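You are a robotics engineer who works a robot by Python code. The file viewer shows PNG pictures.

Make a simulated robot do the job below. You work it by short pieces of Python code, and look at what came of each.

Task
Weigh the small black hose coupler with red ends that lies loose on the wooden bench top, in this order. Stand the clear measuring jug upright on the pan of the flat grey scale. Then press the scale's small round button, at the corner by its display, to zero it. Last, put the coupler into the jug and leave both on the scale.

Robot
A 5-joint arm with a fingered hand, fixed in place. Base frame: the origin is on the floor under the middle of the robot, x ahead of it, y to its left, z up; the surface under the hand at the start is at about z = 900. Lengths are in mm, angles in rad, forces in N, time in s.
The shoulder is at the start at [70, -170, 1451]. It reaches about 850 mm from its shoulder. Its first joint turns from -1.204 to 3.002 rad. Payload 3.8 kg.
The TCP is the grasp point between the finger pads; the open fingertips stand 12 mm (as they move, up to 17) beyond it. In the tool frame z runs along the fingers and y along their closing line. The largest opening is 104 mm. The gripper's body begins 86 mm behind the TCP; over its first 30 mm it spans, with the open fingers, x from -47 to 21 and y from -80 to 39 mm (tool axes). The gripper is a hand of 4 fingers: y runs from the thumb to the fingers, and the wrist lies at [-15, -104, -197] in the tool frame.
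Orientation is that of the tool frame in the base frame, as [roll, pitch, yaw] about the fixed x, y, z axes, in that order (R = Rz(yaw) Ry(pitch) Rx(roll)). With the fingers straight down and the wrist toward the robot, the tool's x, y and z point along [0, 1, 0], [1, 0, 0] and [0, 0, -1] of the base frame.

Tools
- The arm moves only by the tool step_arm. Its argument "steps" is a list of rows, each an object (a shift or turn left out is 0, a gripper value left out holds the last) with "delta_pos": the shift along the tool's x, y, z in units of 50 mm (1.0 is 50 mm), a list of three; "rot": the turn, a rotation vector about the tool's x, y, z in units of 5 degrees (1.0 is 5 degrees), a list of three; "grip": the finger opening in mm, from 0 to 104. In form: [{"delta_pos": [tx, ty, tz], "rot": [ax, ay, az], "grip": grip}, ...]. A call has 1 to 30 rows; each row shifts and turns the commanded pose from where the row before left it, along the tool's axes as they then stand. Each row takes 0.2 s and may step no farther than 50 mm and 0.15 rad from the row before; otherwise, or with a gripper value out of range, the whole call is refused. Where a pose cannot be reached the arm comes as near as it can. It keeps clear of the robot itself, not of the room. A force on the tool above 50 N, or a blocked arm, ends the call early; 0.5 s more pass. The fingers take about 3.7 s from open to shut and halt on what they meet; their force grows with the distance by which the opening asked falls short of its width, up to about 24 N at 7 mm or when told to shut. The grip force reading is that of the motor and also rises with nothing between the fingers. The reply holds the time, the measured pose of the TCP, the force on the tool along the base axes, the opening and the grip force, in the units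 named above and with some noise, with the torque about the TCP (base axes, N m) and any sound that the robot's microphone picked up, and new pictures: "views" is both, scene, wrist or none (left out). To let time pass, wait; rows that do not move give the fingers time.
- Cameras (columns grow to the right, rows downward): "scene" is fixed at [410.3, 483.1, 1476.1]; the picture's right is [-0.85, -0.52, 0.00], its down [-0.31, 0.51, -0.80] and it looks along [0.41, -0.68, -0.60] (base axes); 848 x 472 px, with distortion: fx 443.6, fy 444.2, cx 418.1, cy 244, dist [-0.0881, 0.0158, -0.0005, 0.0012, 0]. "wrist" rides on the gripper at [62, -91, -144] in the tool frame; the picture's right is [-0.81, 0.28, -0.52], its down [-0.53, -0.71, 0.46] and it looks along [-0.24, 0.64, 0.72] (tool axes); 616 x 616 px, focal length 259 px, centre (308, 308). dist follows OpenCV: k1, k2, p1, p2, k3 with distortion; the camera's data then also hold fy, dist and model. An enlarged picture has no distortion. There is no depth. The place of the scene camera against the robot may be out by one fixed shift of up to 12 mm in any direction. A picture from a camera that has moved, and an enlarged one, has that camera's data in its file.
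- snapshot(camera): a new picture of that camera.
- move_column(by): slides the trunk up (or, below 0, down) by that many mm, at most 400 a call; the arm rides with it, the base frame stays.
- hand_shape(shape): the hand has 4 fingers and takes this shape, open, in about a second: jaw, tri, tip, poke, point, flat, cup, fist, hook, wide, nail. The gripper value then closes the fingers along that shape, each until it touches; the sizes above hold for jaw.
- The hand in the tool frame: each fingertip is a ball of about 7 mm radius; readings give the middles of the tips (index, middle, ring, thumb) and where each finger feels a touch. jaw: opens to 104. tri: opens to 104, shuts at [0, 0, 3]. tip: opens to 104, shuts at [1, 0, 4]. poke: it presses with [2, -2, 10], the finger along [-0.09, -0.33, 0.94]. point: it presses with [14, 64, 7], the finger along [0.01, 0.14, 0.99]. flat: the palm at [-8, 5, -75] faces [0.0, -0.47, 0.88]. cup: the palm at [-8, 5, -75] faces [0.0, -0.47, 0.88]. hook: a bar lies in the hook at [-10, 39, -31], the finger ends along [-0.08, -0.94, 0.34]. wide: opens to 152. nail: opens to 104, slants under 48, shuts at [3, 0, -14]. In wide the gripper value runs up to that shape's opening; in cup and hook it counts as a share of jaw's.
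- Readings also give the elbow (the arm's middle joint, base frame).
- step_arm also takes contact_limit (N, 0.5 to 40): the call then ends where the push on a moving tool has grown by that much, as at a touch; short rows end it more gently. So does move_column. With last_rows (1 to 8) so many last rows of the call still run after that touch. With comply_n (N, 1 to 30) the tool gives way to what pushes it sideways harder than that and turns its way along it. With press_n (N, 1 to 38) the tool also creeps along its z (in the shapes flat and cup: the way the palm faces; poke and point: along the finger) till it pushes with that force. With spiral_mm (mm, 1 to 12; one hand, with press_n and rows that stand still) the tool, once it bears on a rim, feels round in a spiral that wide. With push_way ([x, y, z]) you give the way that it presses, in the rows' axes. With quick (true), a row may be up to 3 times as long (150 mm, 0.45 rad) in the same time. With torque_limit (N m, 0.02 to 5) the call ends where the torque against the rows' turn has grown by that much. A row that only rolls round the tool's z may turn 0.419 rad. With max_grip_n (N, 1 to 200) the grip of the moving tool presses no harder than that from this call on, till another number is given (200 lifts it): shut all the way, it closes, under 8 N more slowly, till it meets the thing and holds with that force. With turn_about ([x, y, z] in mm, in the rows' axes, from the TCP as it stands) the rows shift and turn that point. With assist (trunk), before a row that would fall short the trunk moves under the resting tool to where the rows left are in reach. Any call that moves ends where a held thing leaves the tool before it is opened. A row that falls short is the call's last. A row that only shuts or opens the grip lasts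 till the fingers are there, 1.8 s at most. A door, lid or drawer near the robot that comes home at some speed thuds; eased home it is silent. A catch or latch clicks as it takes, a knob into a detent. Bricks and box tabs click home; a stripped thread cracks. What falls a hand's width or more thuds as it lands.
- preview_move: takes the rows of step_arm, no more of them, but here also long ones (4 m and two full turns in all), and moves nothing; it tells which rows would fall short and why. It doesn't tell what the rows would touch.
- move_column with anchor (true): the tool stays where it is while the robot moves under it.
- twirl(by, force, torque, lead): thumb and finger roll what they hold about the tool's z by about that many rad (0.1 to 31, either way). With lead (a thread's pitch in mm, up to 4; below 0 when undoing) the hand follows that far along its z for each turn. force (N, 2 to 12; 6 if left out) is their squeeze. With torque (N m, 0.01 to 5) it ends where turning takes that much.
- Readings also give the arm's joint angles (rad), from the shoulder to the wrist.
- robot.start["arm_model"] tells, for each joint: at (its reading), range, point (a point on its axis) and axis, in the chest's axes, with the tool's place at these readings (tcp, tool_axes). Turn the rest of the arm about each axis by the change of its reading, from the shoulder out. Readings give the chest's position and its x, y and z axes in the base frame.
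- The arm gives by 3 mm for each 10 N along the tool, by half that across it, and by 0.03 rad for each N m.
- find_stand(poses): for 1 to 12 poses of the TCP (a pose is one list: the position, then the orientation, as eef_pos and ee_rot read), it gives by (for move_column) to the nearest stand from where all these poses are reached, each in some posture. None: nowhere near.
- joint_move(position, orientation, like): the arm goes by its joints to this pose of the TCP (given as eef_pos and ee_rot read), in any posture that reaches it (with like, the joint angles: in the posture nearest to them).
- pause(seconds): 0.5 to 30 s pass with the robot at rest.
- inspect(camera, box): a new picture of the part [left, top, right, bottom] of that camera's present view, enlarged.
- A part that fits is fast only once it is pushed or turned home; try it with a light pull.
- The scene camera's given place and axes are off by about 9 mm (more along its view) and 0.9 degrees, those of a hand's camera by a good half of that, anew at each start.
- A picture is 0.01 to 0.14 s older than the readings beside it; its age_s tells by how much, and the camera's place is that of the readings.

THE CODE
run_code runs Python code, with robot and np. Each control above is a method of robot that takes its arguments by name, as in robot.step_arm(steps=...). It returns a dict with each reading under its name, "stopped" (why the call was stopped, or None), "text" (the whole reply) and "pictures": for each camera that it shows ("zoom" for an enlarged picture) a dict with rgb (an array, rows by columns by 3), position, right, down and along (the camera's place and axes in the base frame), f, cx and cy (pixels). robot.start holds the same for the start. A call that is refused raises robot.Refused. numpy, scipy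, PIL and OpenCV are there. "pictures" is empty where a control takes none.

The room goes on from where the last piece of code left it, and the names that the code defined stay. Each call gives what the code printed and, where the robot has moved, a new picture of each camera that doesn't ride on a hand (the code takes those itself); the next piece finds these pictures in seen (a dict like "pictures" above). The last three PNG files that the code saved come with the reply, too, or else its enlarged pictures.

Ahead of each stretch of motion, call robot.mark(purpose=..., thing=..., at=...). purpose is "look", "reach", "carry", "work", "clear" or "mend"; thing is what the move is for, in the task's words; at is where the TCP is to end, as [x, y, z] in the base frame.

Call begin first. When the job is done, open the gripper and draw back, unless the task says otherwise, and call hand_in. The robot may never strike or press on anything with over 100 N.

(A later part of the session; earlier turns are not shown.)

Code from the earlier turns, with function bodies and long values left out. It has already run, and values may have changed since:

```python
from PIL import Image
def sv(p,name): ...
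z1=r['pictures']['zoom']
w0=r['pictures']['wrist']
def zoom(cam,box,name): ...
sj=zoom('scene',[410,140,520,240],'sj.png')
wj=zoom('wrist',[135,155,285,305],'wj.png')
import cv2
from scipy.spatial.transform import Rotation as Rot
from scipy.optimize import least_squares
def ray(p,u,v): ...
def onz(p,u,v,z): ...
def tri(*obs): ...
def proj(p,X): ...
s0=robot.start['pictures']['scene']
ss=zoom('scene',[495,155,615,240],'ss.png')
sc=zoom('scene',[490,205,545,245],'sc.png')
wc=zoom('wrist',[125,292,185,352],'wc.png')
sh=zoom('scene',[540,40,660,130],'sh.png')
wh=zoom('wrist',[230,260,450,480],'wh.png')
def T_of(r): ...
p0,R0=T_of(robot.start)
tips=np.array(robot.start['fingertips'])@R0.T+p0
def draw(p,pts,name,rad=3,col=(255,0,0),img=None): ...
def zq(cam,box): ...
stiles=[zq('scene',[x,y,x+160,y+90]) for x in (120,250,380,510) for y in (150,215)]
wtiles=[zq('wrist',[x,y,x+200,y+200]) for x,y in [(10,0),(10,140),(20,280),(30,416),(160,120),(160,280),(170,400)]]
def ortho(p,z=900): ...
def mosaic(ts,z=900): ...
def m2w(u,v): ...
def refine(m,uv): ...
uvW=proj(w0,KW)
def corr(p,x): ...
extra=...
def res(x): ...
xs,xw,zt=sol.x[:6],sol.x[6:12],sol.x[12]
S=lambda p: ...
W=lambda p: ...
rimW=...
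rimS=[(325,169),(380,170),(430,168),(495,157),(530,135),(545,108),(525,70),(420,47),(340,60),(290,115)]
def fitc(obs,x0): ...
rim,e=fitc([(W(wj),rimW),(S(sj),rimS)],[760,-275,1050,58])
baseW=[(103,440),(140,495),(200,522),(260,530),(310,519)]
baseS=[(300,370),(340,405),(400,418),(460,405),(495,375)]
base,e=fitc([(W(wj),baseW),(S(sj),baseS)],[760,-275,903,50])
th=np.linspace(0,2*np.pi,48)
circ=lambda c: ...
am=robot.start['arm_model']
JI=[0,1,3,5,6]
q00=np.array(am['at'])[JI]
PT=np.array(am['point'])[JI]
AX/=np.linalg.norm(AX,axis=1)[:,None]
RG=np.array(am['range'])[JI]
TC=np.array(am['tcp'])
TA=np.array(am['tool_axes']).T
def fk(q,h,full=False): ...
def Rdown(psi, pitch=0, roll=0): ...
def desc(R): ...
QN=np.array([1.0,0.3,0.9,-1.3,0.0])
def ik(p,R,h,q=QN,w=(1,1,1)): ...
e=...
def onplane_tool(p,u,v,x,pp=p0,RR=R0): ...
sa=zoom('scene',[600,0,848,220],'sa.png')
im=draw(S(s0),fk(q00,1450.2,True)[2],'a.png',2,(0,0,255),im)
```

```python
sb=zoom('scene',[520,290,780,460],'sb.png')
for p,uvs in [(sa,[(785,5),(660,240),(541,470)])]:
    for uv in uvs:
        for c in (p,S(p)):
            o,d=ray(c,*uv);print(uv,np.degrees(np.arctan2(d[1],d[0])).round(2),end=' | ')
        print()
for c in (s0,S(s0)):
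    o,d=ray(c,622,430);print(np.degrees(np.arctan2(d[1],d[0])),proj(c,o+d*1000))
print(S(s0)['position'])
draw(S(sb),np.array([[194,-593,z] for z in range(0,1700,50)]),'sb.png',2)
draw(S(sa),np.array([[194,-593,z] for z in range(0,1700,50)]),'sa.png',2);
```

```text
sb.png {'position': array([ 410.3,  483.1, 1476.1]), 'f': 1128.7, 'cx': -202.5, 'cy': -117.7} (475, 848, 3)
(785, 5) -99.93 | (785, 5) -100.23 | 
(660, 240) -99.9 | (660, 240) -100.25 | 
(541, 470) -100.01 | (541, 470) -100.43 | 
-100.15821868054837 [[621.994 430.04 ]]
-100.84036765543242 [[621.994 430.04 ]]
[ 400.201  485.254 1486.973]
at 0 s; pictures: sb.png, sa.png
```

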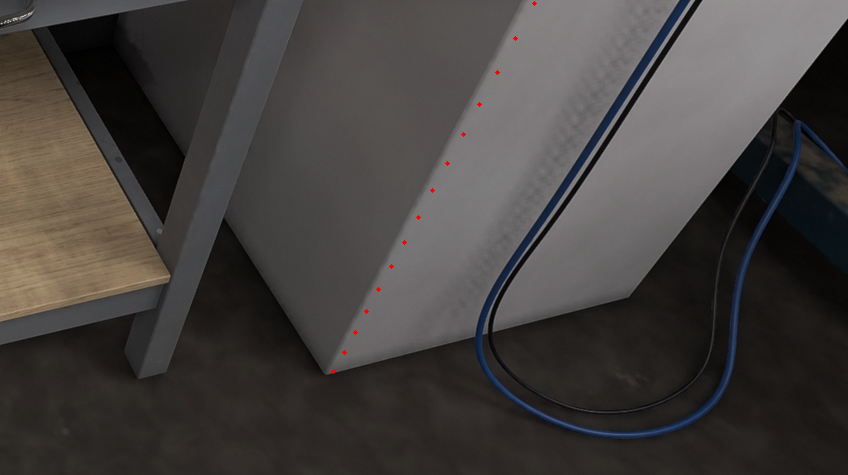

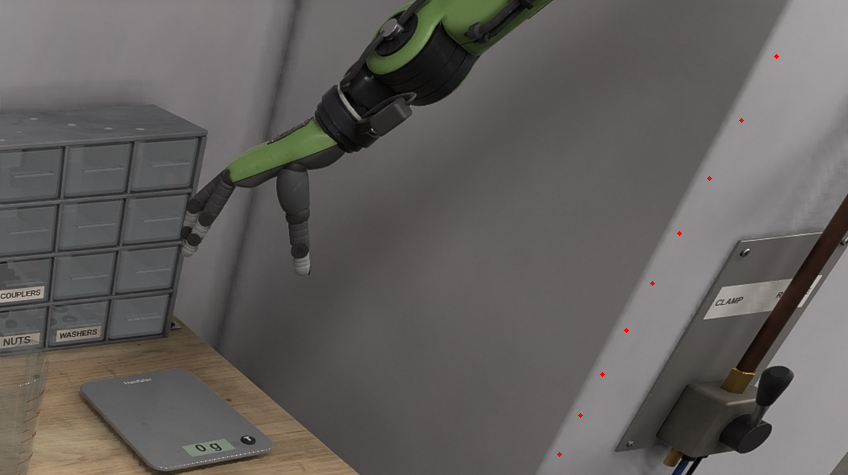

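```python
PC=np.array([200,-590.]);d1=np.array([0.72,-0.694]);d2=np.array([-0.72,-0.694])
def dpil(P):
    v=P[:,:2]-PC;ds=[]
    for d in (d1,d2):
        t=np.clip(v@d,0,None);ds.append(np.linalg.norm(v-t[:,None]*d,axis=1))
    return np.minimum(*ds)
def armpts(q,h):
    p,R,J=fk(q,h,True);t=np.linspace(0,1,8)[:,None]
    return p,R,np.r_[J[2]+(J[3]-J[2])*t,J[3]+(p-J[3])*t]
JUG=np.array([761.5,-299.2])
Rg=Rdown(-17);pg=np.r_[JUG+Rg[:2,0]*3,1160]
qg,e,Rg=ik(pg,Rg,1450.2,w=(1,1,.01));print(qg,e,desc(Rg))
N=16
def mk(x): return np.r_[[q00],x.reshape(N-1,5),[qg]]
def cost(x):
    Q=mk(x);A=[armpts(q,1450.2) for q in Q];P=np.array([a[0] for a in A]);r=[]
    r+=list(np.diff(P,axis=0).ravel()/30)+list(np.diff(Q,axis=0).ravel()/0.15)+list(np.diff(Q,2,axis=0).ravel()/0.06)
    for i in range(N): r+=list(Rot.from_matrix(A[i][1].T@A[i+1][1]).as_rotvec()/0.1)
    r+=[max(0,122-dpil(a[2]).min())/2 for a in A]+[max(0,1120-p[2])/5 for p in P]+[max(0,abs(q[3])-1.85)*50 for q in Q]
    return np.array(r)
t=np.linspace(0,1,N+1)[1:-1,None];x0=q00+(qg-q00)*t;x0[:,2]+=0.8*np.sin(np.pi*t[:,0])
s=least_squares(cost,x0.ravel(),max_nfev=40);Q=mk(s.x)
for q in Q:
    p,R,A=armpts(q,1450.2);print(q,p.round(),desc(R).round(),A[0].round(),A[7].round(),dpil(A).min().round())
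```

```text
[ 1.089  0.195  0.701 -1.158  0.15 ] 3.346405417773803e-07 [-16.797   0.      0.   ]
[-0.925  2.253  1.502  0.069  2.253] [ 557. -456. 1153.] [ 0.  0. -0.] [ 259. -433. 1556.] [ 452. -471. 1350.] 168.0
[-0.804  2.217  1.659 -0.1    2.174] [ 566. -433. 1185.] [ 2.  7. -2.] [ 238. -440. 1571.] [ 438. -444. 1368.] 155.0
[-0.683  2.173  1.809 -0.263  2.087] [ 570. -410. 1220.] [ 3. 14. -5.] [ 214. -449. 1581.] [ 420. -418. 1386.] 142.0
[-0.56   2.109  1.949 -0.412  1.986] [ 569. -390. 1257.] [ 5. 21. -7.] [ 187. -461. 1582.] [ 399. -395. 1403.] 130.0
[-0.439  2.006  2.071 -0.543  1.864] [ 562. -376. 1290.] [  6.  28. -10.] [ 158. -477. 1567.] [ 376. -377. 1414.] 121.0
[-0.332  1.827  2.162 -0.654  1.714] [ 551. -371. 1305.] [ 4. 34. -9.] [ 126. -498. 1522.] [ 353. -369. 1408.] 118.0
[-0.26   1.605  2.207 -0.74   1.544] [ 542. -374. 1295.] [-1. 38. -6.] [ 102. -509. 1454.] [ 338. -364. 1386.] 121.0
[-0.188  1.379  2.204 -0.801  1.364] [ 541. -383. 1280.] [-7. 40. -4.] [  87. -503. 1381.] [ 334. -361. 1362.] 133.0
[-0.103  1.158  2.166 -0.848  1.181] [ 547. -392. 1261.] [-13.  41.  -1.] [  85. -480. 1312.] [ 341. -357. 1340.] 149.0
[-0.     0.949  2.096 -0.888  1.001] [ 563. -397. 1240.] [-18.  41.   2.] [ 100. -445. 1253.] [ 360. -351. 1320.] 170.0
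[ 0.122  0.76   1.99  -0.927  0.829] [ 589. -397. 1219.] [-23.  39.   3.] [ 129. -403. 1210.] [ 391. -342. 1306.] 198.0
[ 0.263  0.599  1.85  -0.969  0.67 ] [ 623. -392. 1199.] [-26.  35.   4.] [ 171. -361. 1187.] [ 432. -333. 1300.] 231.0
[ 0.416  0.469  1.673 -1.014  0.53 ] [ 661. -380. 1181.] [-26.  30.   4.] [ 220. -323. 1185.] [ 480. -323. 1300.] 268.0
[ 0.579  0.37   1.465 -1.057  0.411] [ 699. -364. 1168.] [-25.  23.   3.] [ 268. -292. 1202.] [ 532. -313. 1308.] 306.0
[ 0.747  0.296  1.228 -1.097  0.31 ] [ 731. -345. 1159.] [-23.  16.   2.] [ 312. -268. 1232.] [ 581. -304. 1321.] 341.0
[ 0.918  0.24   0.971 -1.13   0.225] [ 753. -322. 1156.] [-20.   8.   1.] [ 350. -250. 1274.] [ 624. -294. 1337.] 372.0
[ 1.089  0.195  0.701 -1.158  0.15 ] [ 762. -296. 1160.] [-17.   0.   0.] [ 379. -235. 1322.] [ 658. -281. 1357.] 398.0
at 0 s; pictures: none, as the robot has not moved
```

```python
from scipy.interpolate import CubicSpline
def rows_from(cmd,poses,grips=None):
    p,R=cmd;rows=[]
    for i,(pp,RR) in enumerate(poses):
        row={'delta_pos':[float(v) for v in R.T@(pp-p)/50],'rot':[float(v) for v in np.degrees(Rot.from_matrix(R.T@RR).as_rotvec())/5]}
        if grips is not None and grips[i] is not None: row['grip']=float(grips[i])
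        rows.append(row);p,R=pp,RR
    return rows
def chk(rows): return max(np.linalg.norm(r['delta_pos'])*50 for r in rows),max(np.radians(np.linalg.norm(r['rot'])*5) for r in rows)
cs=CubicSpline(np.linspace(0,1,N+1),Q)
u=np.linspace(0,1,27)[1:];u=0.5*u+0.5*(3*u**2-2*u**3)
poses=[fk(cs(v),1450.2) for v in u]
cmd=fk(q00,1450.2)
rows=rows_from(cmd,poses);print(chk(rows))
r=robot.preview_move(steps=rows);print(r['text'])
print(robot.preview_move(steps=rows_from(cmd,poses[-1:]))['text'])
```

```text
(np.float64(31.033238809140606), np.float64(0.08291638413141604))
every row is in reach
fingertips at the last pose, as now bent (base frame): [[820.0, -308.0, 1157.0], [816.0, -324.0, 1156.0], [811.0, -340.0, 1160.0], [706.0, -280.0, 1158.0]]
would fall short: row 1 (row 1: the arm can't take that pose from this posture; short by 250.0 mm and 0.279 rad; another posture of the arm reaches the last pose; with assist the robot looks for a place from which the rows are in reach)
fingertips at the last pose, as now bent (base frame): [[820.0, -308.0, 1157.0], [816.0, -324.0, 1156.0], [811.0, -341.0, 1160.0], [706.0, -280.0, 1158.0]]
at 0 s; pictures: scene
```

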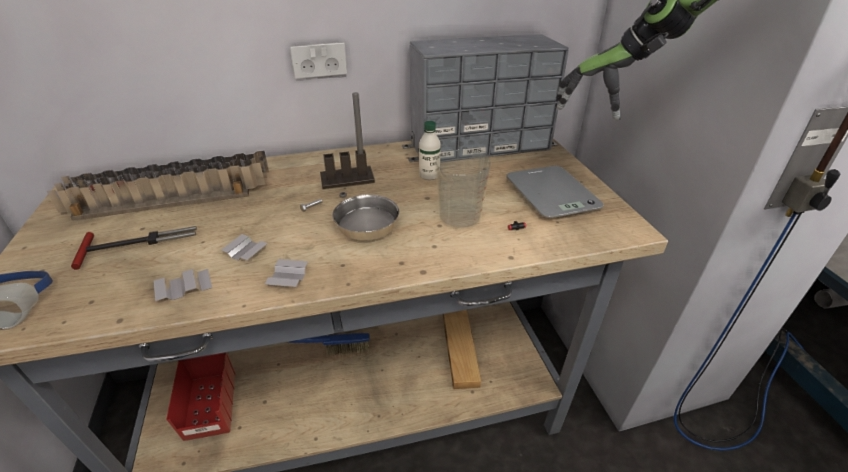

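```python
robot.mark(purpose='reach',thing='clear measuring jug',at=[762,-296,1033])
r=robot.step_arm(steps=rows,views='wrist');print(r['text']);cmd=poses[-1];last=r
w1=r['pictures']['wrist'];sv(w1,'w1.png')
```

```text
t: 5.7
eef_pos: [762.4, -295.8, 1161.7]
ee_rot: [-3.141, -0.003, 1.275]
ft_force: [0.0, -0.2, 0.0]
torque: [0.06, -0.01, 0.01]
opening: 103.8
grip_force: 0.1
shape: jaw
fingertips: [[6.0, 57.2, 2.8], [-10.5, 58.7, 3.7], [-28.1, 58.5, 0.9], [-0.1, -58.6, 1.4]]
joint angles: [1.093, 0.194, 0.0, 0.7, 0.0, -1.161, 0.152]
elbow: [376.2, -234.9, 1321.6]
joints allow a turn about the tool's z of: [0.0, 0.0]
trunk travel left (down, up): [-903.0, 37.0]
chest position: [0.2, -0.1, 1450.2]
chest axes: [[1.0, 0.0, -0.0001], [0.0, 1.0, 0.0001], [0.0001, -0.0001, 1.0]]
at 6 s; pictures: scene, w1.png
```

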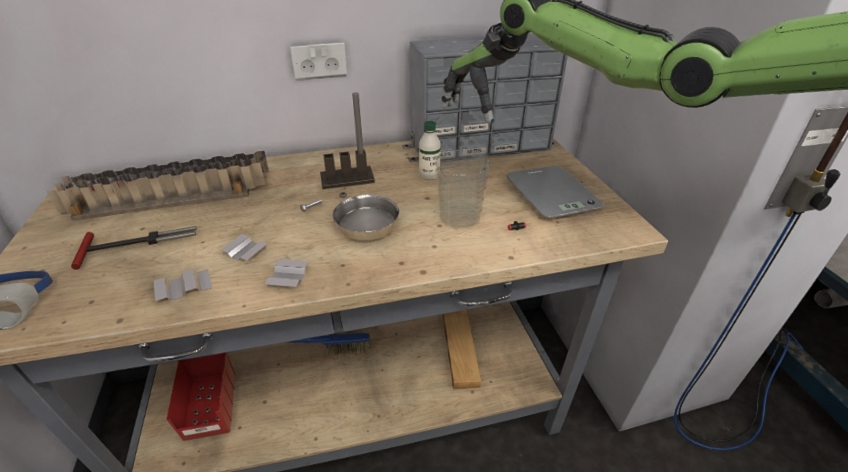

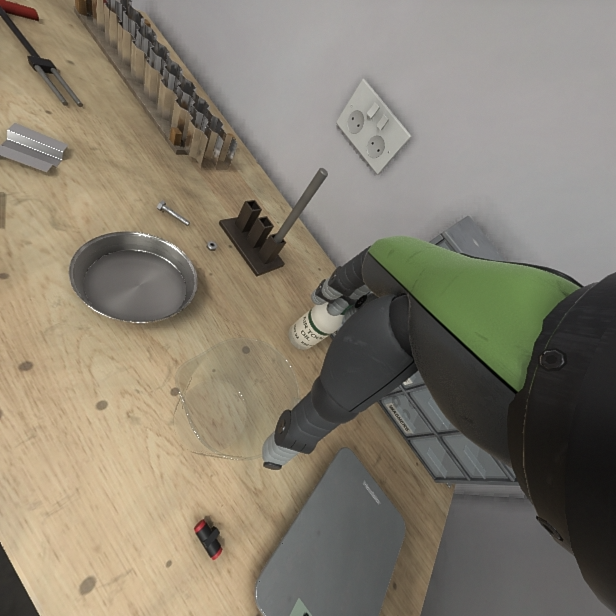

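```python
wj1=zq('wrist',[155,315,325,485]);draw(W(wj1),np.r_[circ(rim),circ(base)],'a.png',1)
wt1=[zq('wrist',[x,y,x+200,y+200]) for x,y in [(0,100),(0,260),(0,416),(150,180),(150,300),(160,416),(260,416)]]
wc1=zq('wrist',[178,508,238,568])
CB=np.array([[639.778,-327.348,916.955],[634.912,-332.328,916.536],[622.999,-320.248,916.509],[627.849,-315.131,916.851]])
draw(W(wc1),CB,'b.png',2);print(proj(W(wc1),CB))
sh1=zq('scene',[420,30,560,135]);p1,R1=T_of(last);tips1=np.array(last['fingertips'])@R1.T+p1
draw(S(sh1),tips1,'c.png',2);print(proj(S(sh1),tips1))
for t in [w1,wj1,wc1]+wt1[:2]: print(t['position'],t['along'],t['right'])
```

```text
[[421.77  212.374]
 [455.687 265.219]
 [322.426 417.083]
 [285.76  362.155]]
[[213.402 340.528]
 [235.639 333.268]
 [261.848 318.981]
 [407.821 403.818]]
[ 693.4 -210.7 1305.4] [ 0.545 -0.418 -0.727] [ 0.03  -0.856  0.516]
[ 693.4 -210.7 1305.4] [ 0.545 -0.418 -0.727] [ 0.03  -0.856  0.516]
[ 693.4 -210.7 1305.4] [ 0.545 -0.418 -0.727] [ 0.03  -0.856  0.516]
[ 693.4 -210.7 1305.4] [ 0.545 -0.418 -0.727] [ 0.03  -0.856  0.516]
[ 693.4 -210.7 1305.4] [ 0.545 -0.418 -0.727] [ 0.03  -0.856  0.516]
at 6 s; pictures: a.png, b.png, c.png
```

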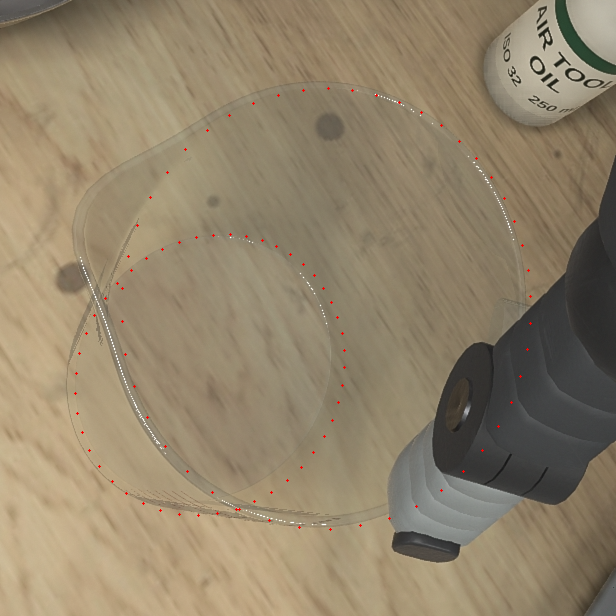

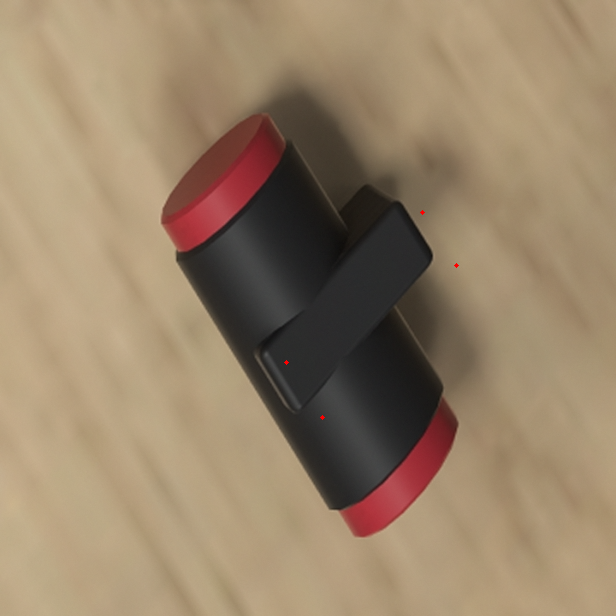

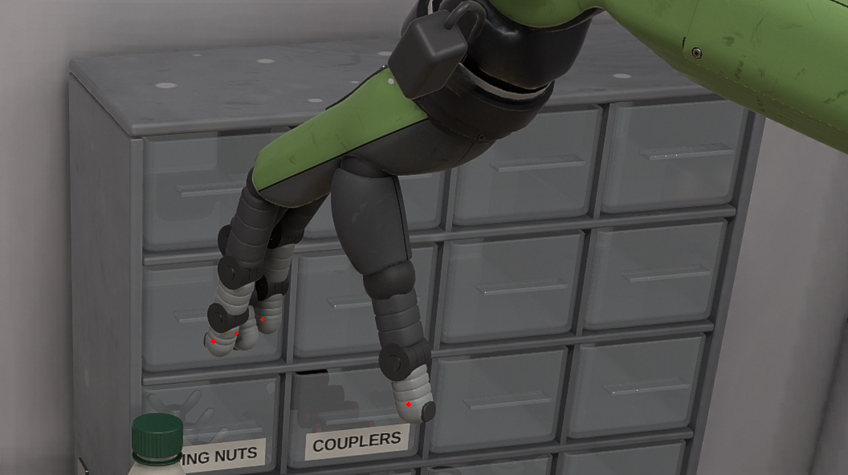

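```python
def blob(p,X,rad=9):
    uv=proj(p,X)[0];h,w=p['rgb'].shape[:2]
    if not(30<uv[0]<w-30 and 30<uv[1]<h-30): return None
    a=np.arange(-16,16.01,0.25);ax,ay=np.meshgrid(X[0]+a,X[1]+a)
    m=proj(p,np.c_[ax.ravel(),ay.ravel(),np.full(ax.size,X[2])]).astype('float32')
    g=cv2.remap(np.asarray(p['rgb'])[...,0].astype('float32'),m[:,0].reshape(ax.shape),m[:,1].reshape(ax.shape),cv2.INTER_LINEAR,borderMode=cv2.BORDER_REPLICATE)
    g=cv2.GaussianBlur(g,(0,0),2);g2=cv2.GaussianBlur(g,(0,0),6);g2[np.hypot(ax-X[0],ay-X[1])>rad]=999
    j,i=np.unravel_index(g2.argmin(),g.shape);bg=np.percentile(g,65)
    if g[j,i]>0.85*bg: return None
    n,lab=cv2.connectedComponents((g<(bg+g[j,i])/2).astype('uint8'));k=lab==lab[j,i]
    c=np.array([ax[k].mean(),ay[k].mean(),X[2]]);rr=np.sqrt(k.sum()/np.pi)*.25
    if np.hypot(ax[k]-c[0],ay[k]-c[1]).max()>rr*1.3+.3 or rr>9 or rr<1.8: return None
    return proj(p,c)[0]
KX=np.array([onz(W(w0),*b,zt) for b in uvW])
OBS=[]  # (view, pic, point id, uv)
for vi,ts,C in [(-1,stiles,S),(0,wtiles,W),(1,wt1,W)]:
    for k,X in enumerate(KX):
        for t in ts:
            uv=blob(C(t),X)
            if uv is not None: OBS.append((vi,t,k,uv));break
print([(o[0],o[2]) for o in OBS])
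PX=list(KX);nk=len(KX)
def addpt(*obs):
    PX.append(tri(*[((S if v<0 else W)(p),*uv) for v,p,uv in obs])[0])
    for v,p,uv in obs: OBS.append((v,p,len(PX)-1,np.array(uv,float)))
for (a,u,v),(b,uu,vv) in extra: addpt((-1,a,(u,v)),(0,b,(uu,vv)))
for a,b,c in [((379,193),(400,254),(399,201)),((412,189),(411,301),(433,258)),((447,238),(268,323),(300,408)),((415,244),(258,272),(263,349))]: addpt((-1,sc,a),(0,wc,b),(1,wc1,c))
TIPS=[(sh,tips[[0,3]],np.array([[211,357],[497,402]])),(sh1,tips1[[0,2,3]],np.array([[220,342],[268,321],[414,407]]))]
NV=2
def cam(x,v,p): return corr(p,x[:6]) if v<0 else corr(corr(p,x[6:12]),x[13+6*v:19+6*v])
def ba():
    global BX,xs,xw,zt,PTS
    n0=13+6*NV
    def res(x):
        P=x[n0:].reshape(-1,3);r=[]
        for v,p,k,uv in OBS:
            c=cam(x,v,p);r+=list((proj(c,P[k])[0]-uv)/c['f']*np.linalg.norm(P[k]-c['position'])/0.35)
        r+=list((P[:nk,2]-x[12])/0.1)
        for p,T,uv in TIPS: r+=list((proj(cam(x,-1,p),T)-uv).ravel()/3)
        r+=list((proj(corr(wh,x[6:12]),tips[[0,1,3]])-np.array([[249,104],[292,134],[128,533]])).ravel()/8)
        r+=list(x[:3]/np.array([6,6,9]))+list(x[3:6]/0.01)+list(x[6:9]/3)+list(x[9:12]/0.006)+[(x[12]-900)/5]
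        for v in range(NV): r+=list(x[13+6*v:16+6*v]/0.5)+list(x[16+6*v:19+6*v]/0.002)
        return np.array(r)
    x0=np.r_[xs,xw,zt,np.zeros(6*NV),np.ravel(PX)]
    sc_=np.r_[[1]*3,[.001]*3,[1]*3,[.001]*3,1,([1]*3+[.001]*3)*NV,np.ones(3*len(PX))]
    s=least_squares(res,x0,x_scale=sc_,loss='soft_l1',max_nfev=15)
    BX=s.x;xs,xw,zt=BX[:6],BX[6:12],BX[12];PTS=BX[n0:].reshape(-1,3)
    print(BX[:n0],np.sqrt(np.mean(s.fun**2)),np.abs(s.fun).max());print(PTS[nk:])
ba()
rimW1=[(270,88),(330,82),(400,98),(465,148),(505,205),(524,280),(380,519),(320,526),(260,519),(200,490),(160,450)]
rim,e=fitc([(cam(BX,0,wj),rimW),(S(sj),rimS[2:6]+[(420,47)]),(cam(BX,1,wj1),rimW1)],rim);print(rim,e)
```

```text
[(-1, 0), (-1, 1), (-1, 2), (-1, 3), (-1, 4), (-1, 5), (-1, 6), (-1, 7), (-1, 8), (-1, 9), (-1, 11), (-1, 13), (-1, 14), (0, 0), (0, 1), (0, 2), (0, 3), (0, 4), (0, 7), (0, 8), (0, 9), (0, 10), (0, 11), (0, 14), (1, 1), (1, 2), (1, 3), (1, 4), (1, 6), (1, 7), (1, 11), (1, 13), (1, 15)]
[  6.252  -3.37  -14.69   -0.011   0.002   0.005   0.187   0.154   1.06   -0.001   0.007  -0.    903.261  -0.206  -0.498  -0.068  -0.     -0.001
   0.      0.645   0.462   0.077   0.      0.002  -0.   ] 0.48818439980163536 2.55502538963736
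[[ 572.019 -437.924  921.452]
 [ 555.002 -421.865  921.322]
 [ 515.08  -466.301  921.051]
 [ 532.322 -481.809  920.994]
 [ 507.872 -491.37   924.748]
 [ 710.644 -272.513 1023.601]
 [ 716.214 -275.834  923.623]
 [ 713.549 -274.332  969.794]
 [ 640.483 -327.101  916.765]
 [ 635.382 -332.073  916.536]
 [ 623.496 -320.042  916.423]
 [ 628.599 -314.91   916.589]]
[ 762.823 -298.486 1046.164   58.886] [-0.902  0.171 -0.535 -1.01  -0.098  0.563 -0.191 -0.255 -0.626 -0.423 -1.487 -0.958  0.856  0.323 -1.11   0.619 -0.011  0.207  0.226  0.664 -0.185
  0.56   0.25   1.073  0.22   0.418  0.481  0.149]
at 6 s; pictures: none, as the robot has not moved
```

```python
JUG=np.array([762.6,-298.6])
robot.mark(purpose='reach',thing='clear measuring jug',at=[763,-294,1028])
r=robot.hand_shape(shape='wide');print(r['text'])
r=robot.move_column(by=-100);print(r['text']);last=r
cmd=(cmd[0]+[0,0,-100],cmd[1])
a=zoom('scene',[400,90,560,200],'a.png');w2=robot.snapshot(camera='wrist')['pictures']['wrist'];draw(W(w2),circ(rim),'b.png',1);
```

```text
t: 6.6
eef_pos: [762.6, -296.0, 1161.5]
ee_rot: [3.141, -0.003, 1.275]
ft_force: [0.3, 0.0, 0.5]
torque: [-0.02, -0.03, 0.02]
opening: 147.1
grip_force: 0.0
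shape: wide
fingertips: [[6.1, 82.2, -13.9], [-10.4, 81.2, -11.7], [-27.5, 79.5, -12.5], [0.0, -82.6, -12.4]]
joint angles: [1.091, 0.194, 0.0, 0.702, 0.0, -1.159, 0.154]
elbow: [376.2, -234.9, 1321.6]
trunk travel left (down, up): [-903.0, 37.0]
chest position: [0.1, -0.2, 1450.2]
chest axes: [[1.0, 0.0, -0.0001], [0.0, 1.0, 0.0002], [0.0001, -0.0002, 1.0]]
t: 8.4
eef_pos: [763.9, -295.4, 1063.0]
ee_rot: [3.139, -0.004, 1.275]
ft_force: [-1.2, -0.2, 0.1]
torque: [0.01, 0.03, 0.02]
opening: 151.5
grip_force: 0.0
shape: wide
fingertips: [[5.8, 82.7, -13.8], [-10.9, 83.1, -13.0], [-28.2, 84.1, -16.8], [-0.2, -84.7, -14.7]]
joint angles: [1.093, 0.194, 0.0, 0.7, 0.0, -1.159, 0.154]
elbow: [380.8, -235.0, 1221.8]
trunk travel left (down, up): [-803.0, 137.0]
chest position: [-0.2, 1.0, 1351.2]
chest axes: [[1.0, 0.0, 0.0001], [0.0, 1.0, 0.0], [-0.0001, 0.0, 1.0]]
a.png {'position': array([ 410.3,  483.1, 1476.1]), 'f': 1871.5, 'cx': 158.0, 'cy': 660.6} (475, 848, 3)
at 8 s; pictures: scene, a.png, b.png
```

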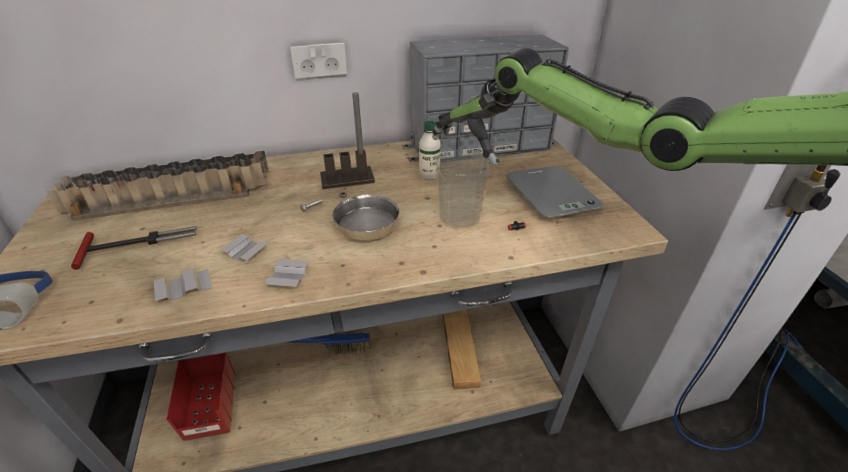

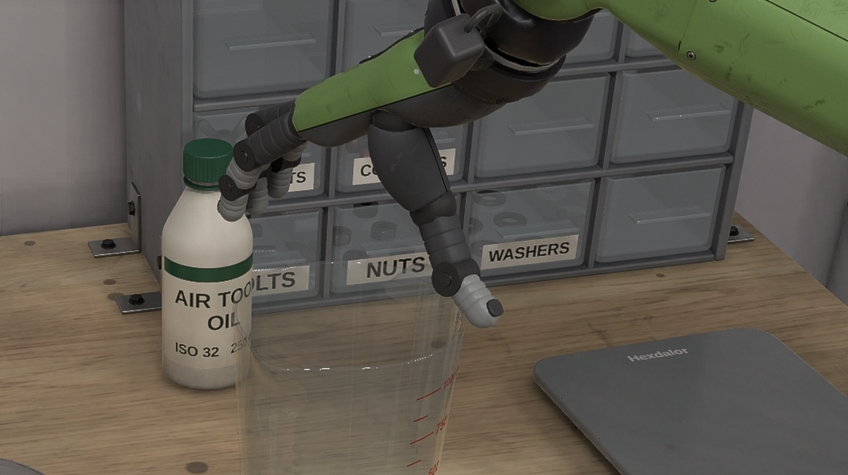

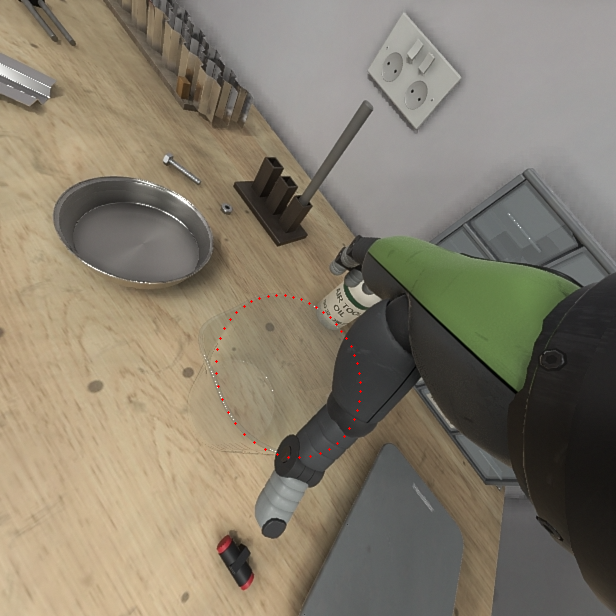

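```python
H=1350.2
qc=qg.copy()
def feas(p,pitch=0,roll=0,h=None):
    "pose at p with given pitch/roll; azimuth left to the arm"
    global qc
    h=H if h is None else h
    def f(q):
        pp,RR=fk(q,h);d=desc(RR);return np.r_[pp-p,d[1]-pitch,d[2]-roll]
    s=least_squares(f,qc,bounds=(RG[:,0],RG[:,1]));qc=s.x
    assert np.abs(s.fun).max()<0.3,(p,s.fun)
    return fk(s.x,h)
def short(r): print({k:r.get(k) for k in('stopped','t','eef_pos','ft_force','torque','opening','grip_force','chest position')},desc(T_of(r)[1]).round(1))
def go(poses,grips=None,**kw):
    global cmd,last
    rows=rows_from(cmd,poses,grips)
    r=robot.step_arm(steps=rows,**kw);last=r
    cmd=poses[-1] if not r['stopped'] else T_of(r)
    print(r['text']);print('cmd',cmd[0],desc(cmd[1]),'meas',desc(T_of(r)[1]))
    return r
c=cmd[0].copy()
poses=[feas(c+[0,0.5,-dz]) for dz in (6,16,26,31,31,31,31,31)]
r=go(poses,[146,140,134,128,100,100,100,100],max_grip_n=10,views='wrist')
a=zoom('scene',[400,110,560,235],'a.png');sv(r['pictures']['wrist'],'b.png')
```

```text
t: 11.0
eef_pos: [762.2, -294.8, 1032.1]
ee_rot: [3.135, -0.006, 1.275]
ft_force: [-0.8, 0.3, 2.2]
mean force: [-0.49, -0.32, 2.42]
torque: [-0.01, -0.05, 0.01]
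opening: 115.8
grip_force: 10.0
shape: wide
fingertips: [[5.9, 65.5, -1.5], [-10.8, 63.6, 0.6], [-26.6, 58.5, -0.4], [1.2, -64.8, -2.5]]
touch: [[7.0, 58.7, -12.2], [-10.9, 57.7, -0.7], -, [1.3, -59.1, -13.0]]
joint angles: [1.072, 0.19, 0.0, 0.639, 0.0, -1.073, 0.159]
elbow: [375.7, -235.7, 1217.4]
joints allow a turn about the tool's z of: [0.0, 0.0]
trunk travel left (down, up): [-803.0, 137.0]
chest position: [-2.3, -0.0, 1350.7]
chest axes: [[1.0, 0.0, 0.0006], [0.0, 1.0, 0.0], [-0.0006, 0.0, 1.0]]
cmd [ 762.377 -295.831 1029.   ] [-16.578   0.      0.   ] meas [-16.95    0.378   0.344]
a.png {'position': array([ 410.3,  483.1, 1476.1]), 'f': 1661.0, 'cx': 188.5, 'cy': 508.9} (475, 848, 3)
at 11 s; pictures: scene, a.png, b.png
```

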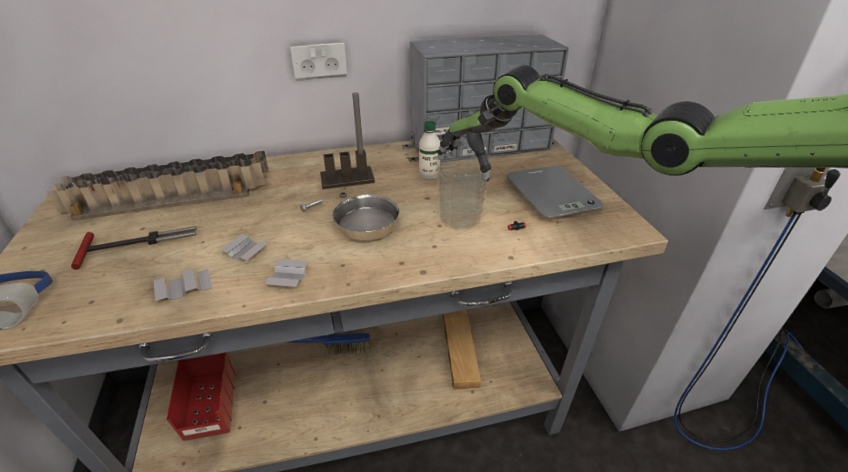

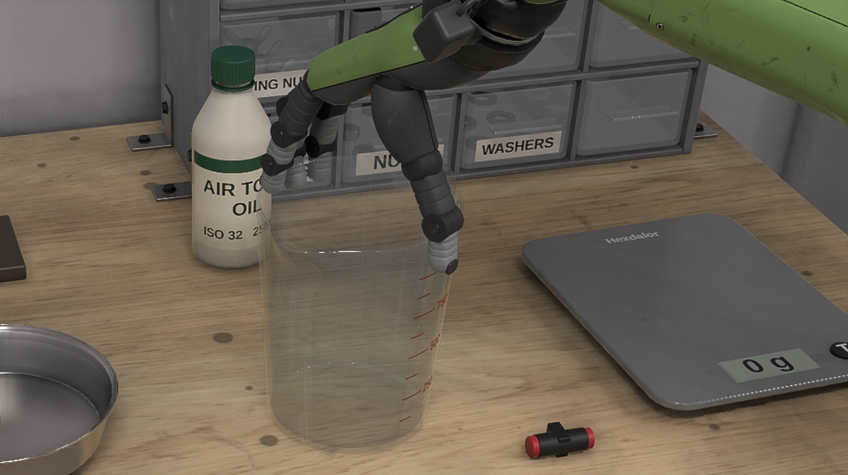

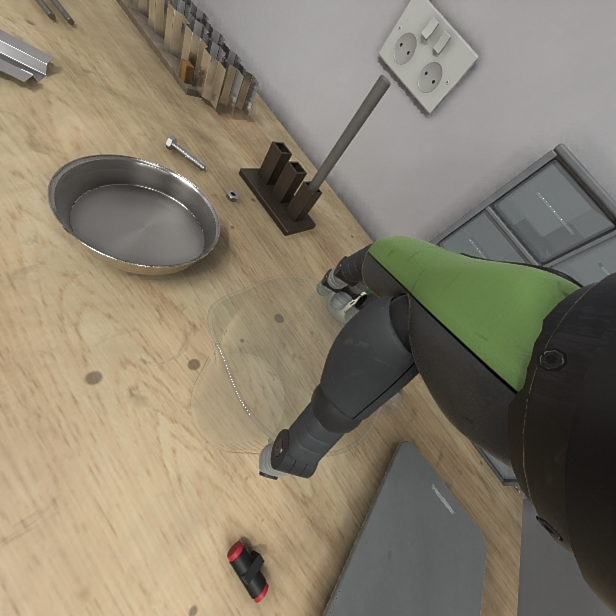

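```python
pgr,Rgr=T_of(last)
jug_tool=Rgr.T@(np.r_[JUG,903.3]-pgr);print(jug_tool)
PAN=np.array([619.5,-519.0])
robot.mark(purpose='carry',thing='clear measuring jug',at=[622,-517,1050])
c=cmd[0].copy()
poses=[feas(c+d) for d in ([0,0,3],[0,0,9],[0,0,18],[-1,-1,30],[-3,-4,41],[-5,-8,48])]
r=go(poses,views='wrist')
a=zoom('scene',[400,100,560,235],'a.png');sv(r['pictures']['wrist'],'b.png')
def jugpts(r):
    p,R=T_of(r);P=np.r_[circ([*JUG,1046.1,58.9]),circ([*JUG,904,49.5])];return (P-pgr)@Rgr@R.T+p
draw(S(a),jugpts(r),'a.png',1);b=zq('wrist',[170,260,400,490]);draw(W(b),jugpts(r),'b.png',1);
```

```text
[ -4.291   0.641 128.784]
t: 12.6
eef_pos: [759.8, -302.7, 1078.6]
ee_rot: [-3.139, -0.004, 1.258]
ft_force: [-0.9, -0.2, -2.3]
torque: [0.0, 0.0, -0.01]
opening: 118.3
grip_force: 9.6
shape: wide
fingertips: [[5.4, 65.4, -0.9], [-10.8, 63.6, 0.6], [-26.6, 58.5, -0.4], [0.4, -64.5, -1.4]]
touch: [[6.9, 58.6, -11.8], [-10.5, 58.4, -0.4], -, [1.3, -58.1, -11.8]]
joint angles: [1.086, 0.208, 0.0, 0.773, 0.0, -1.225, 0.164]
elbow: [376.2, -237.0, 1223.2]
joints allow a turn about the tool's z of: [0.0, 0.0]
trunk travel left (down, up): [-803.0, 137.0]
chest position: [0.2, -1.2, 1350.0]
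chest axes: [[1.0, 0.0, -0.0003], [0.0, 1.0, 0.0004], [0.0003, -0.0004, 1.0]]
cmd [ 757.377 -303.831 1077.   ] [-18.034   0.      0.   ] meas [-17.921  -0.149   0.229]
a.png {'position': array([ 410.3,  483.1, 1476.1]), 'f': 1535.9, 'cx': 205.9, 'cy': 506.4} (475, 848, 3)
at 13 s; pictures: scene, a.png, b.png
```

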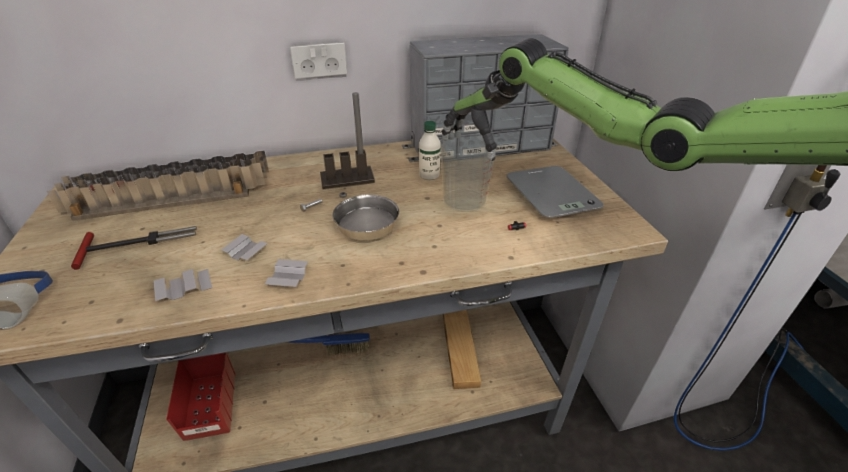

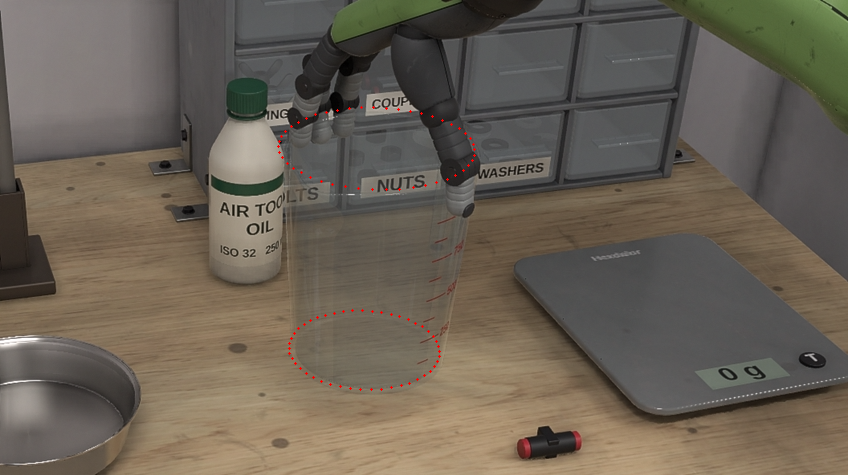

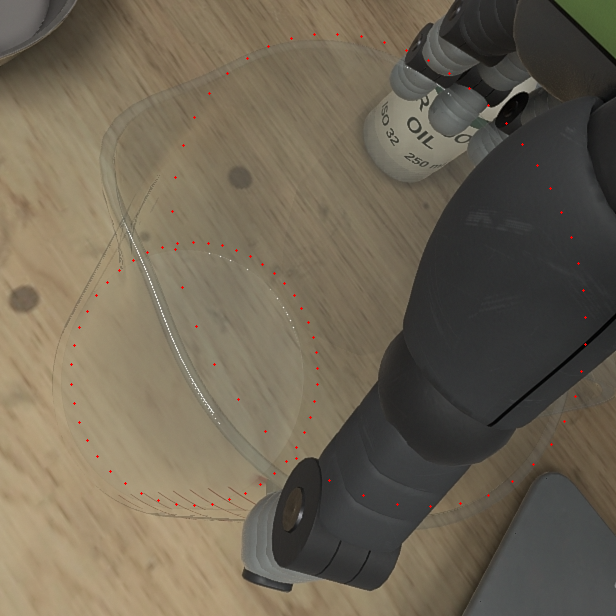

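```python
def ease(n,k=1.0):
    u=np.linspace(0,1,n+1)[1:];return (1-k)*u+k*(3*u**2-2*u**3)
def bez(P,u):
    from math import comb
    P=np.array(P,float);n=len(P)-1
    return np.array([sum(comb(n,i)*(1-t)**(n-i)*t**i*P[i] for i in range(n+1)) for t in u])
Rp=Rdown(-58.5);tp=np.r_[PAN,0]-Rp@np.r_[-3.5,-1,0];tp[2]=1056
c=cmd[0].copy()
poses=[feas(p) for p in bez([c,[705,-390,1085],[tp[0]+5,tp[1]+8,1088],tp],ease(16,0.8))]
print(chk(rows_from(cmd,poses)),robot.preview_move(steps=rows_from(cmd,poses))['text'])
robot.mark(purpose='carry',thing='clear measuring jug',at=[float(tp[0]),float(tp[1]),1050])
r=go(poses)
if not r['stopped']:
    r=go([feas(tp-[0,0,d]) for d in (2.5,5,7,8.5)],contact_limit=3)
a=zoom('scene',[470,90,640,240],'a.png');sv(robot.snapshot(camera='wrist')['pictures']['wrist'],'b.png')
```

```text
(np.float64(27.376960774890403), np.float64(0.076252343566416)) every row is in reach
fingertips at the last pose, as now bent (base frame): [[663.0, -569.0, 1058.0], [648.0, -577.0, 1056.0], [632.0, -582.0, 1057.0], [589.0, -462.0, 1059.0]]
t: 16.7
eef_pos: [623.9, -517.3, 1055.6]
ee_rot: [-3.14, -0.003, 0.562]
ft_force: [0.0, -0.4, -0.6]
torque: [0.01, 0.0, -0.01]
opening: 113.6
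grip_force: 9.8
shape: wide
fingertips: [[8.2, 65.0, 0.6], [-11.0, 63.5, 1.5], [-26.6, 58.5, -0.4], [-0.3, -66.9, -2.0]]
touch: [[6.4, 57.8, -9.9], [-10.9, 56.5, 0.7], -, [1.0, -60.5, -11.3]]
joint angles: [0.798, 0.572, 0.0, 1.101, 0.0, -1.456, 0.682]
elbow: [293.6, -353.3, 1173.4]
joints allow a turn about the tool's z of: [0.0, 0.0]
trunk travel left (down, up): [-803.0, 137.0]
chest position: [0.2, -1.3, 1350.0]
chest axes: [[1.0, 0.0, -0.0003], [0.0, 1.0, 0.0004], [0.0003, -0.0004, 1.0]]
cmd [ 623.007 -518.024 1056.   ] [-57.86   0.     0.  ] meas [-57.799  -0.091   0.172]
t: 18.1
eef_pos: [624.0, -518.4, 1052.0]
ee_rot: [-3.14, -0.003, 0.562]
ft_force: [-0.3, 0.4, -1.6]
torque: [0.02, -0.03, 0.01]
opening: 117.5
grip_force: 9.7
shape: wide
fingertips: [[6.5, 64.1, 0.2], [-9.2, 61.9, 1.0], [-26.6, 58.5, -0.4], [0.6, -66.8, -2.4]]
touch: [[6.7, 58.1, -11.5], [-10.6, 56.5, 0.9], -, [1.0, -60.0, -12.4]]
joint angles: [0.792, 0.572, 0.0, 1.098, 0.0, -1.449, 0.686]
elbow: [294.5, -352.5, 1169.3]
joints allow a turn about the tool's z of: [0.0, 0.0]
trunk travel left (down, up): [-803.0, 137.0]
chest position: [0.0, -1.2, 1349.9]
chest axes: [[1.0, 0.0, -0.0002], [0.0, 1.0, 0.0004], [0.0002, -0.0004, 1.0]]
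stopped in row 4: the force on the tool changed by as much as was asked; the commanded pose now lies on the row's line, as far along as the tool got
cmd [ 624.  -518.4 1052. ] [-57.799  -0.091   0.172] meas [-57.799  -0.091   0.172]
a.png {'position': array([ 410.3,  483.1, 1476.1]), 'f': 1364.8, 'cx': -7.7, 'cy': 487.7} (475, 848, 3)
at 18 s; pictures: scene, a.png, b.png
```

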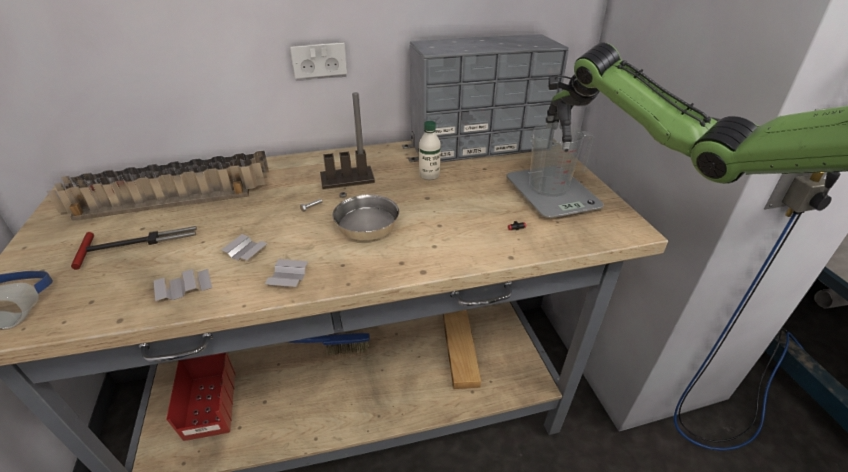

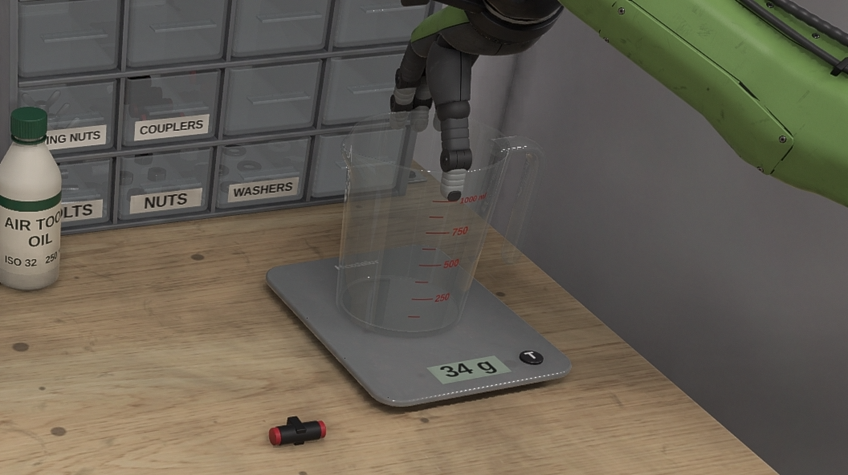

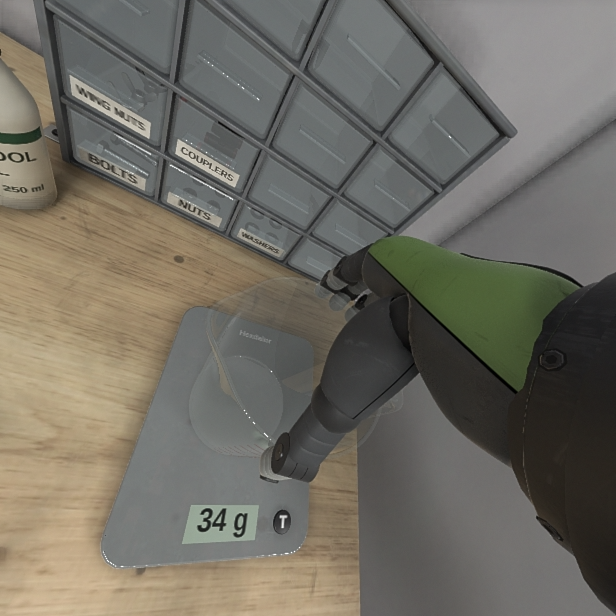

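```python
wb=zq('wrist',[170,470,310,610]);wb_r=last
cmd=feas(np.array([tp[0],tp[1],1051.5]))
BTN=np.array([507.9,-491.4,924.7])
c=cmd[0].copy()
robot.mark(purpose='clear',thing='clear measuring jug',at=[float(c[0]),float(c[1]),1095])
poses=[feas(c+[0,0,d]) for d in (-1,-1.5,-1.5,-1.5,-1.5,0)]
r=go(poses,[100,122,130,138,146,146])
if r['opening']>135:
    up=np.array([492,-470,1100.])
    u=ease(12,0.7);P=bez([cmd[0],cmd[0]+[0,0,70],cmd[0]+[-10,5,70],up+[30,-10,8],up],u)
    poses=[feas(p,pitch=10*t**2) for p,t in zip(P,u)]
    print(P.round(),chk(rows_from(cmd,poses)),robot.preview_move(steps=rows_from(cmd,poses))['text'])
    robot.mark(purpose='reach',thing="scale's small round button",at=[508,-491,935])
    r=go(poses)
    r=robot.hand_shape(shape='poke');print(r['text']);last=r
a=zoom('scene',[470,90,640,240],'a.png');w3=robot.snapshot(camera='wrist')['pictures']['wrist'];sv(w3,'b.png');draw(W(wb),PTS[nk:nk+5],'c.png',2);
```

```text
t: 20.5
eef_pos: [624.3, -517.2, 1052.5]
ee_rot: [-3.14, -0.003, 0.562]
ft_force: [0.0, 0.3, 0.4]
torque: [-0.03, 0.02, -0.01]
opening: 145.6
grip_force: 0.0
shape: wide
fingertips: [[6.1, 80.6, -12.4], [-11.7, 79.9, -10.7], [-27.4, 79.7, -13.9], [0.1, -81.3, -11.9]]
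joint angles: [0.792, 0.571, 0.0, 1.1, 0.0, -1.449, 0.686]
elbow: [294.5, -352.5, 1169.3]
joints allow a turn about the tool's z of: [0.0, 0.0]
trunk travel left (down, up): [-803.0, 137.0]
chest position: [-0.1, -1.0, 1350.0]
chest axes: [[1.0, 0.0, -0.0001], [0.0, 1.0, 0.0003], [0.0001, -0.0003, 1.0]]
cmd [ 623.007 -518.024 1051.5  ] [-57.808  -0.     -0.   ] meas [-57.799  -0.091   0.172]
[[ 623. -518. 1062.]
 [ 622. -518. 1076.]
 [ 619. -517. 1090.]
 [ 613. -514. 1102.]
 [ 602. -510. 1109.]
 [ 586. -504. 1112.]
 [ 565. -496. 1112.]
 [ 543. -488. 1110.]
 [ 523. -481. 1107.]
 [ 507. -475. 1104.]
 [ 497. -472. 1101.]
 [ 492. -470. 1100.]] (np.float64(23.45460470130454), np.float64(0.042107188166042864)) every row is in reach
fingertips at the last pose, as now bent (base frame): [[528.0, -538.0, 1127.0], [512.0, -545.0, 1126.0], [496.0, -551.0, 1129.0], [461.0, -394.0, 1099.0]]
t: 23.9
eef_pos: [493.1, -470.0, 1102.3]
ee_rot: [2.97, -0.001, 0.397]
ft_force: [-0.1, -1.1, 0.4]
torque: [0.0, 0.01, 0.02]
opening: 145.6
grip_force: 0.0
shape: wide
fingertips: [[6.1, 80.6, -12.4], [-11.7, 79.9, -10.7], [-27.4, 79.7, -13.9], [0.1, -81.3, -11.9]]
joint angles: [0.372, 0.738, 0.0, 1.934, 0.0, -1.918, 1.035]
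elbow: [185.5, -397.6, 1127.6]
joints allow a turn about the tool's z of: [0.0, 0.0]
trunk travel left (down, up): [-803.0, 137.0]
chest position: [-0.1, -1.0, 1350.0]
chest axes: [[1.0, 0.0, 0.0], [0.0, 1.0, 0.0002], [0.0, -0.0002, 1.0]]
cmd [ 492. -470. 1100.] [-67.386  10.      0.   ] meas [-67.264   9.832   0.058]
t: 25.5
eef_pos: [493.0, -469.9, 1102.5]
ee_rot: [2.97, -0.001, 0.397]
ft_force: [-0.9, 0.4, 0.1]
torque: [0.01, 0.01, -0.01]
opening: 0.1
grip_force: 0.0
shape: poke
fingertips: [[1.8, 4.9, 4.2], [-9.6, -2.8, -41.7], [-24.8, -7.1, -49.4], [11.1, 0.4, -39.2]]
joint angles: [0.372, 0.738, 0.0, 1.936, 0.0, -1.918, 1.035]
elbow: [185.5, -397.6, 1127.6]
trunk travel left (down, up): [-803.0, 137.0]
chest position: [-0.2, -1.0, 1350.0]
chest axes: [[1.0, 0.0, 0.0], [0.0, 1.0, 0.0002], [0.0, -0.0002, 1.0]]
a.png {'position': array([ 410.3,  483.1, 1476.1]), 'f': 1364.8, 'cx': -7.7, 'cy': 487.7} (475, 848, 3)
at 26 s; pictures: scene, a.png, b.png, c.png
```

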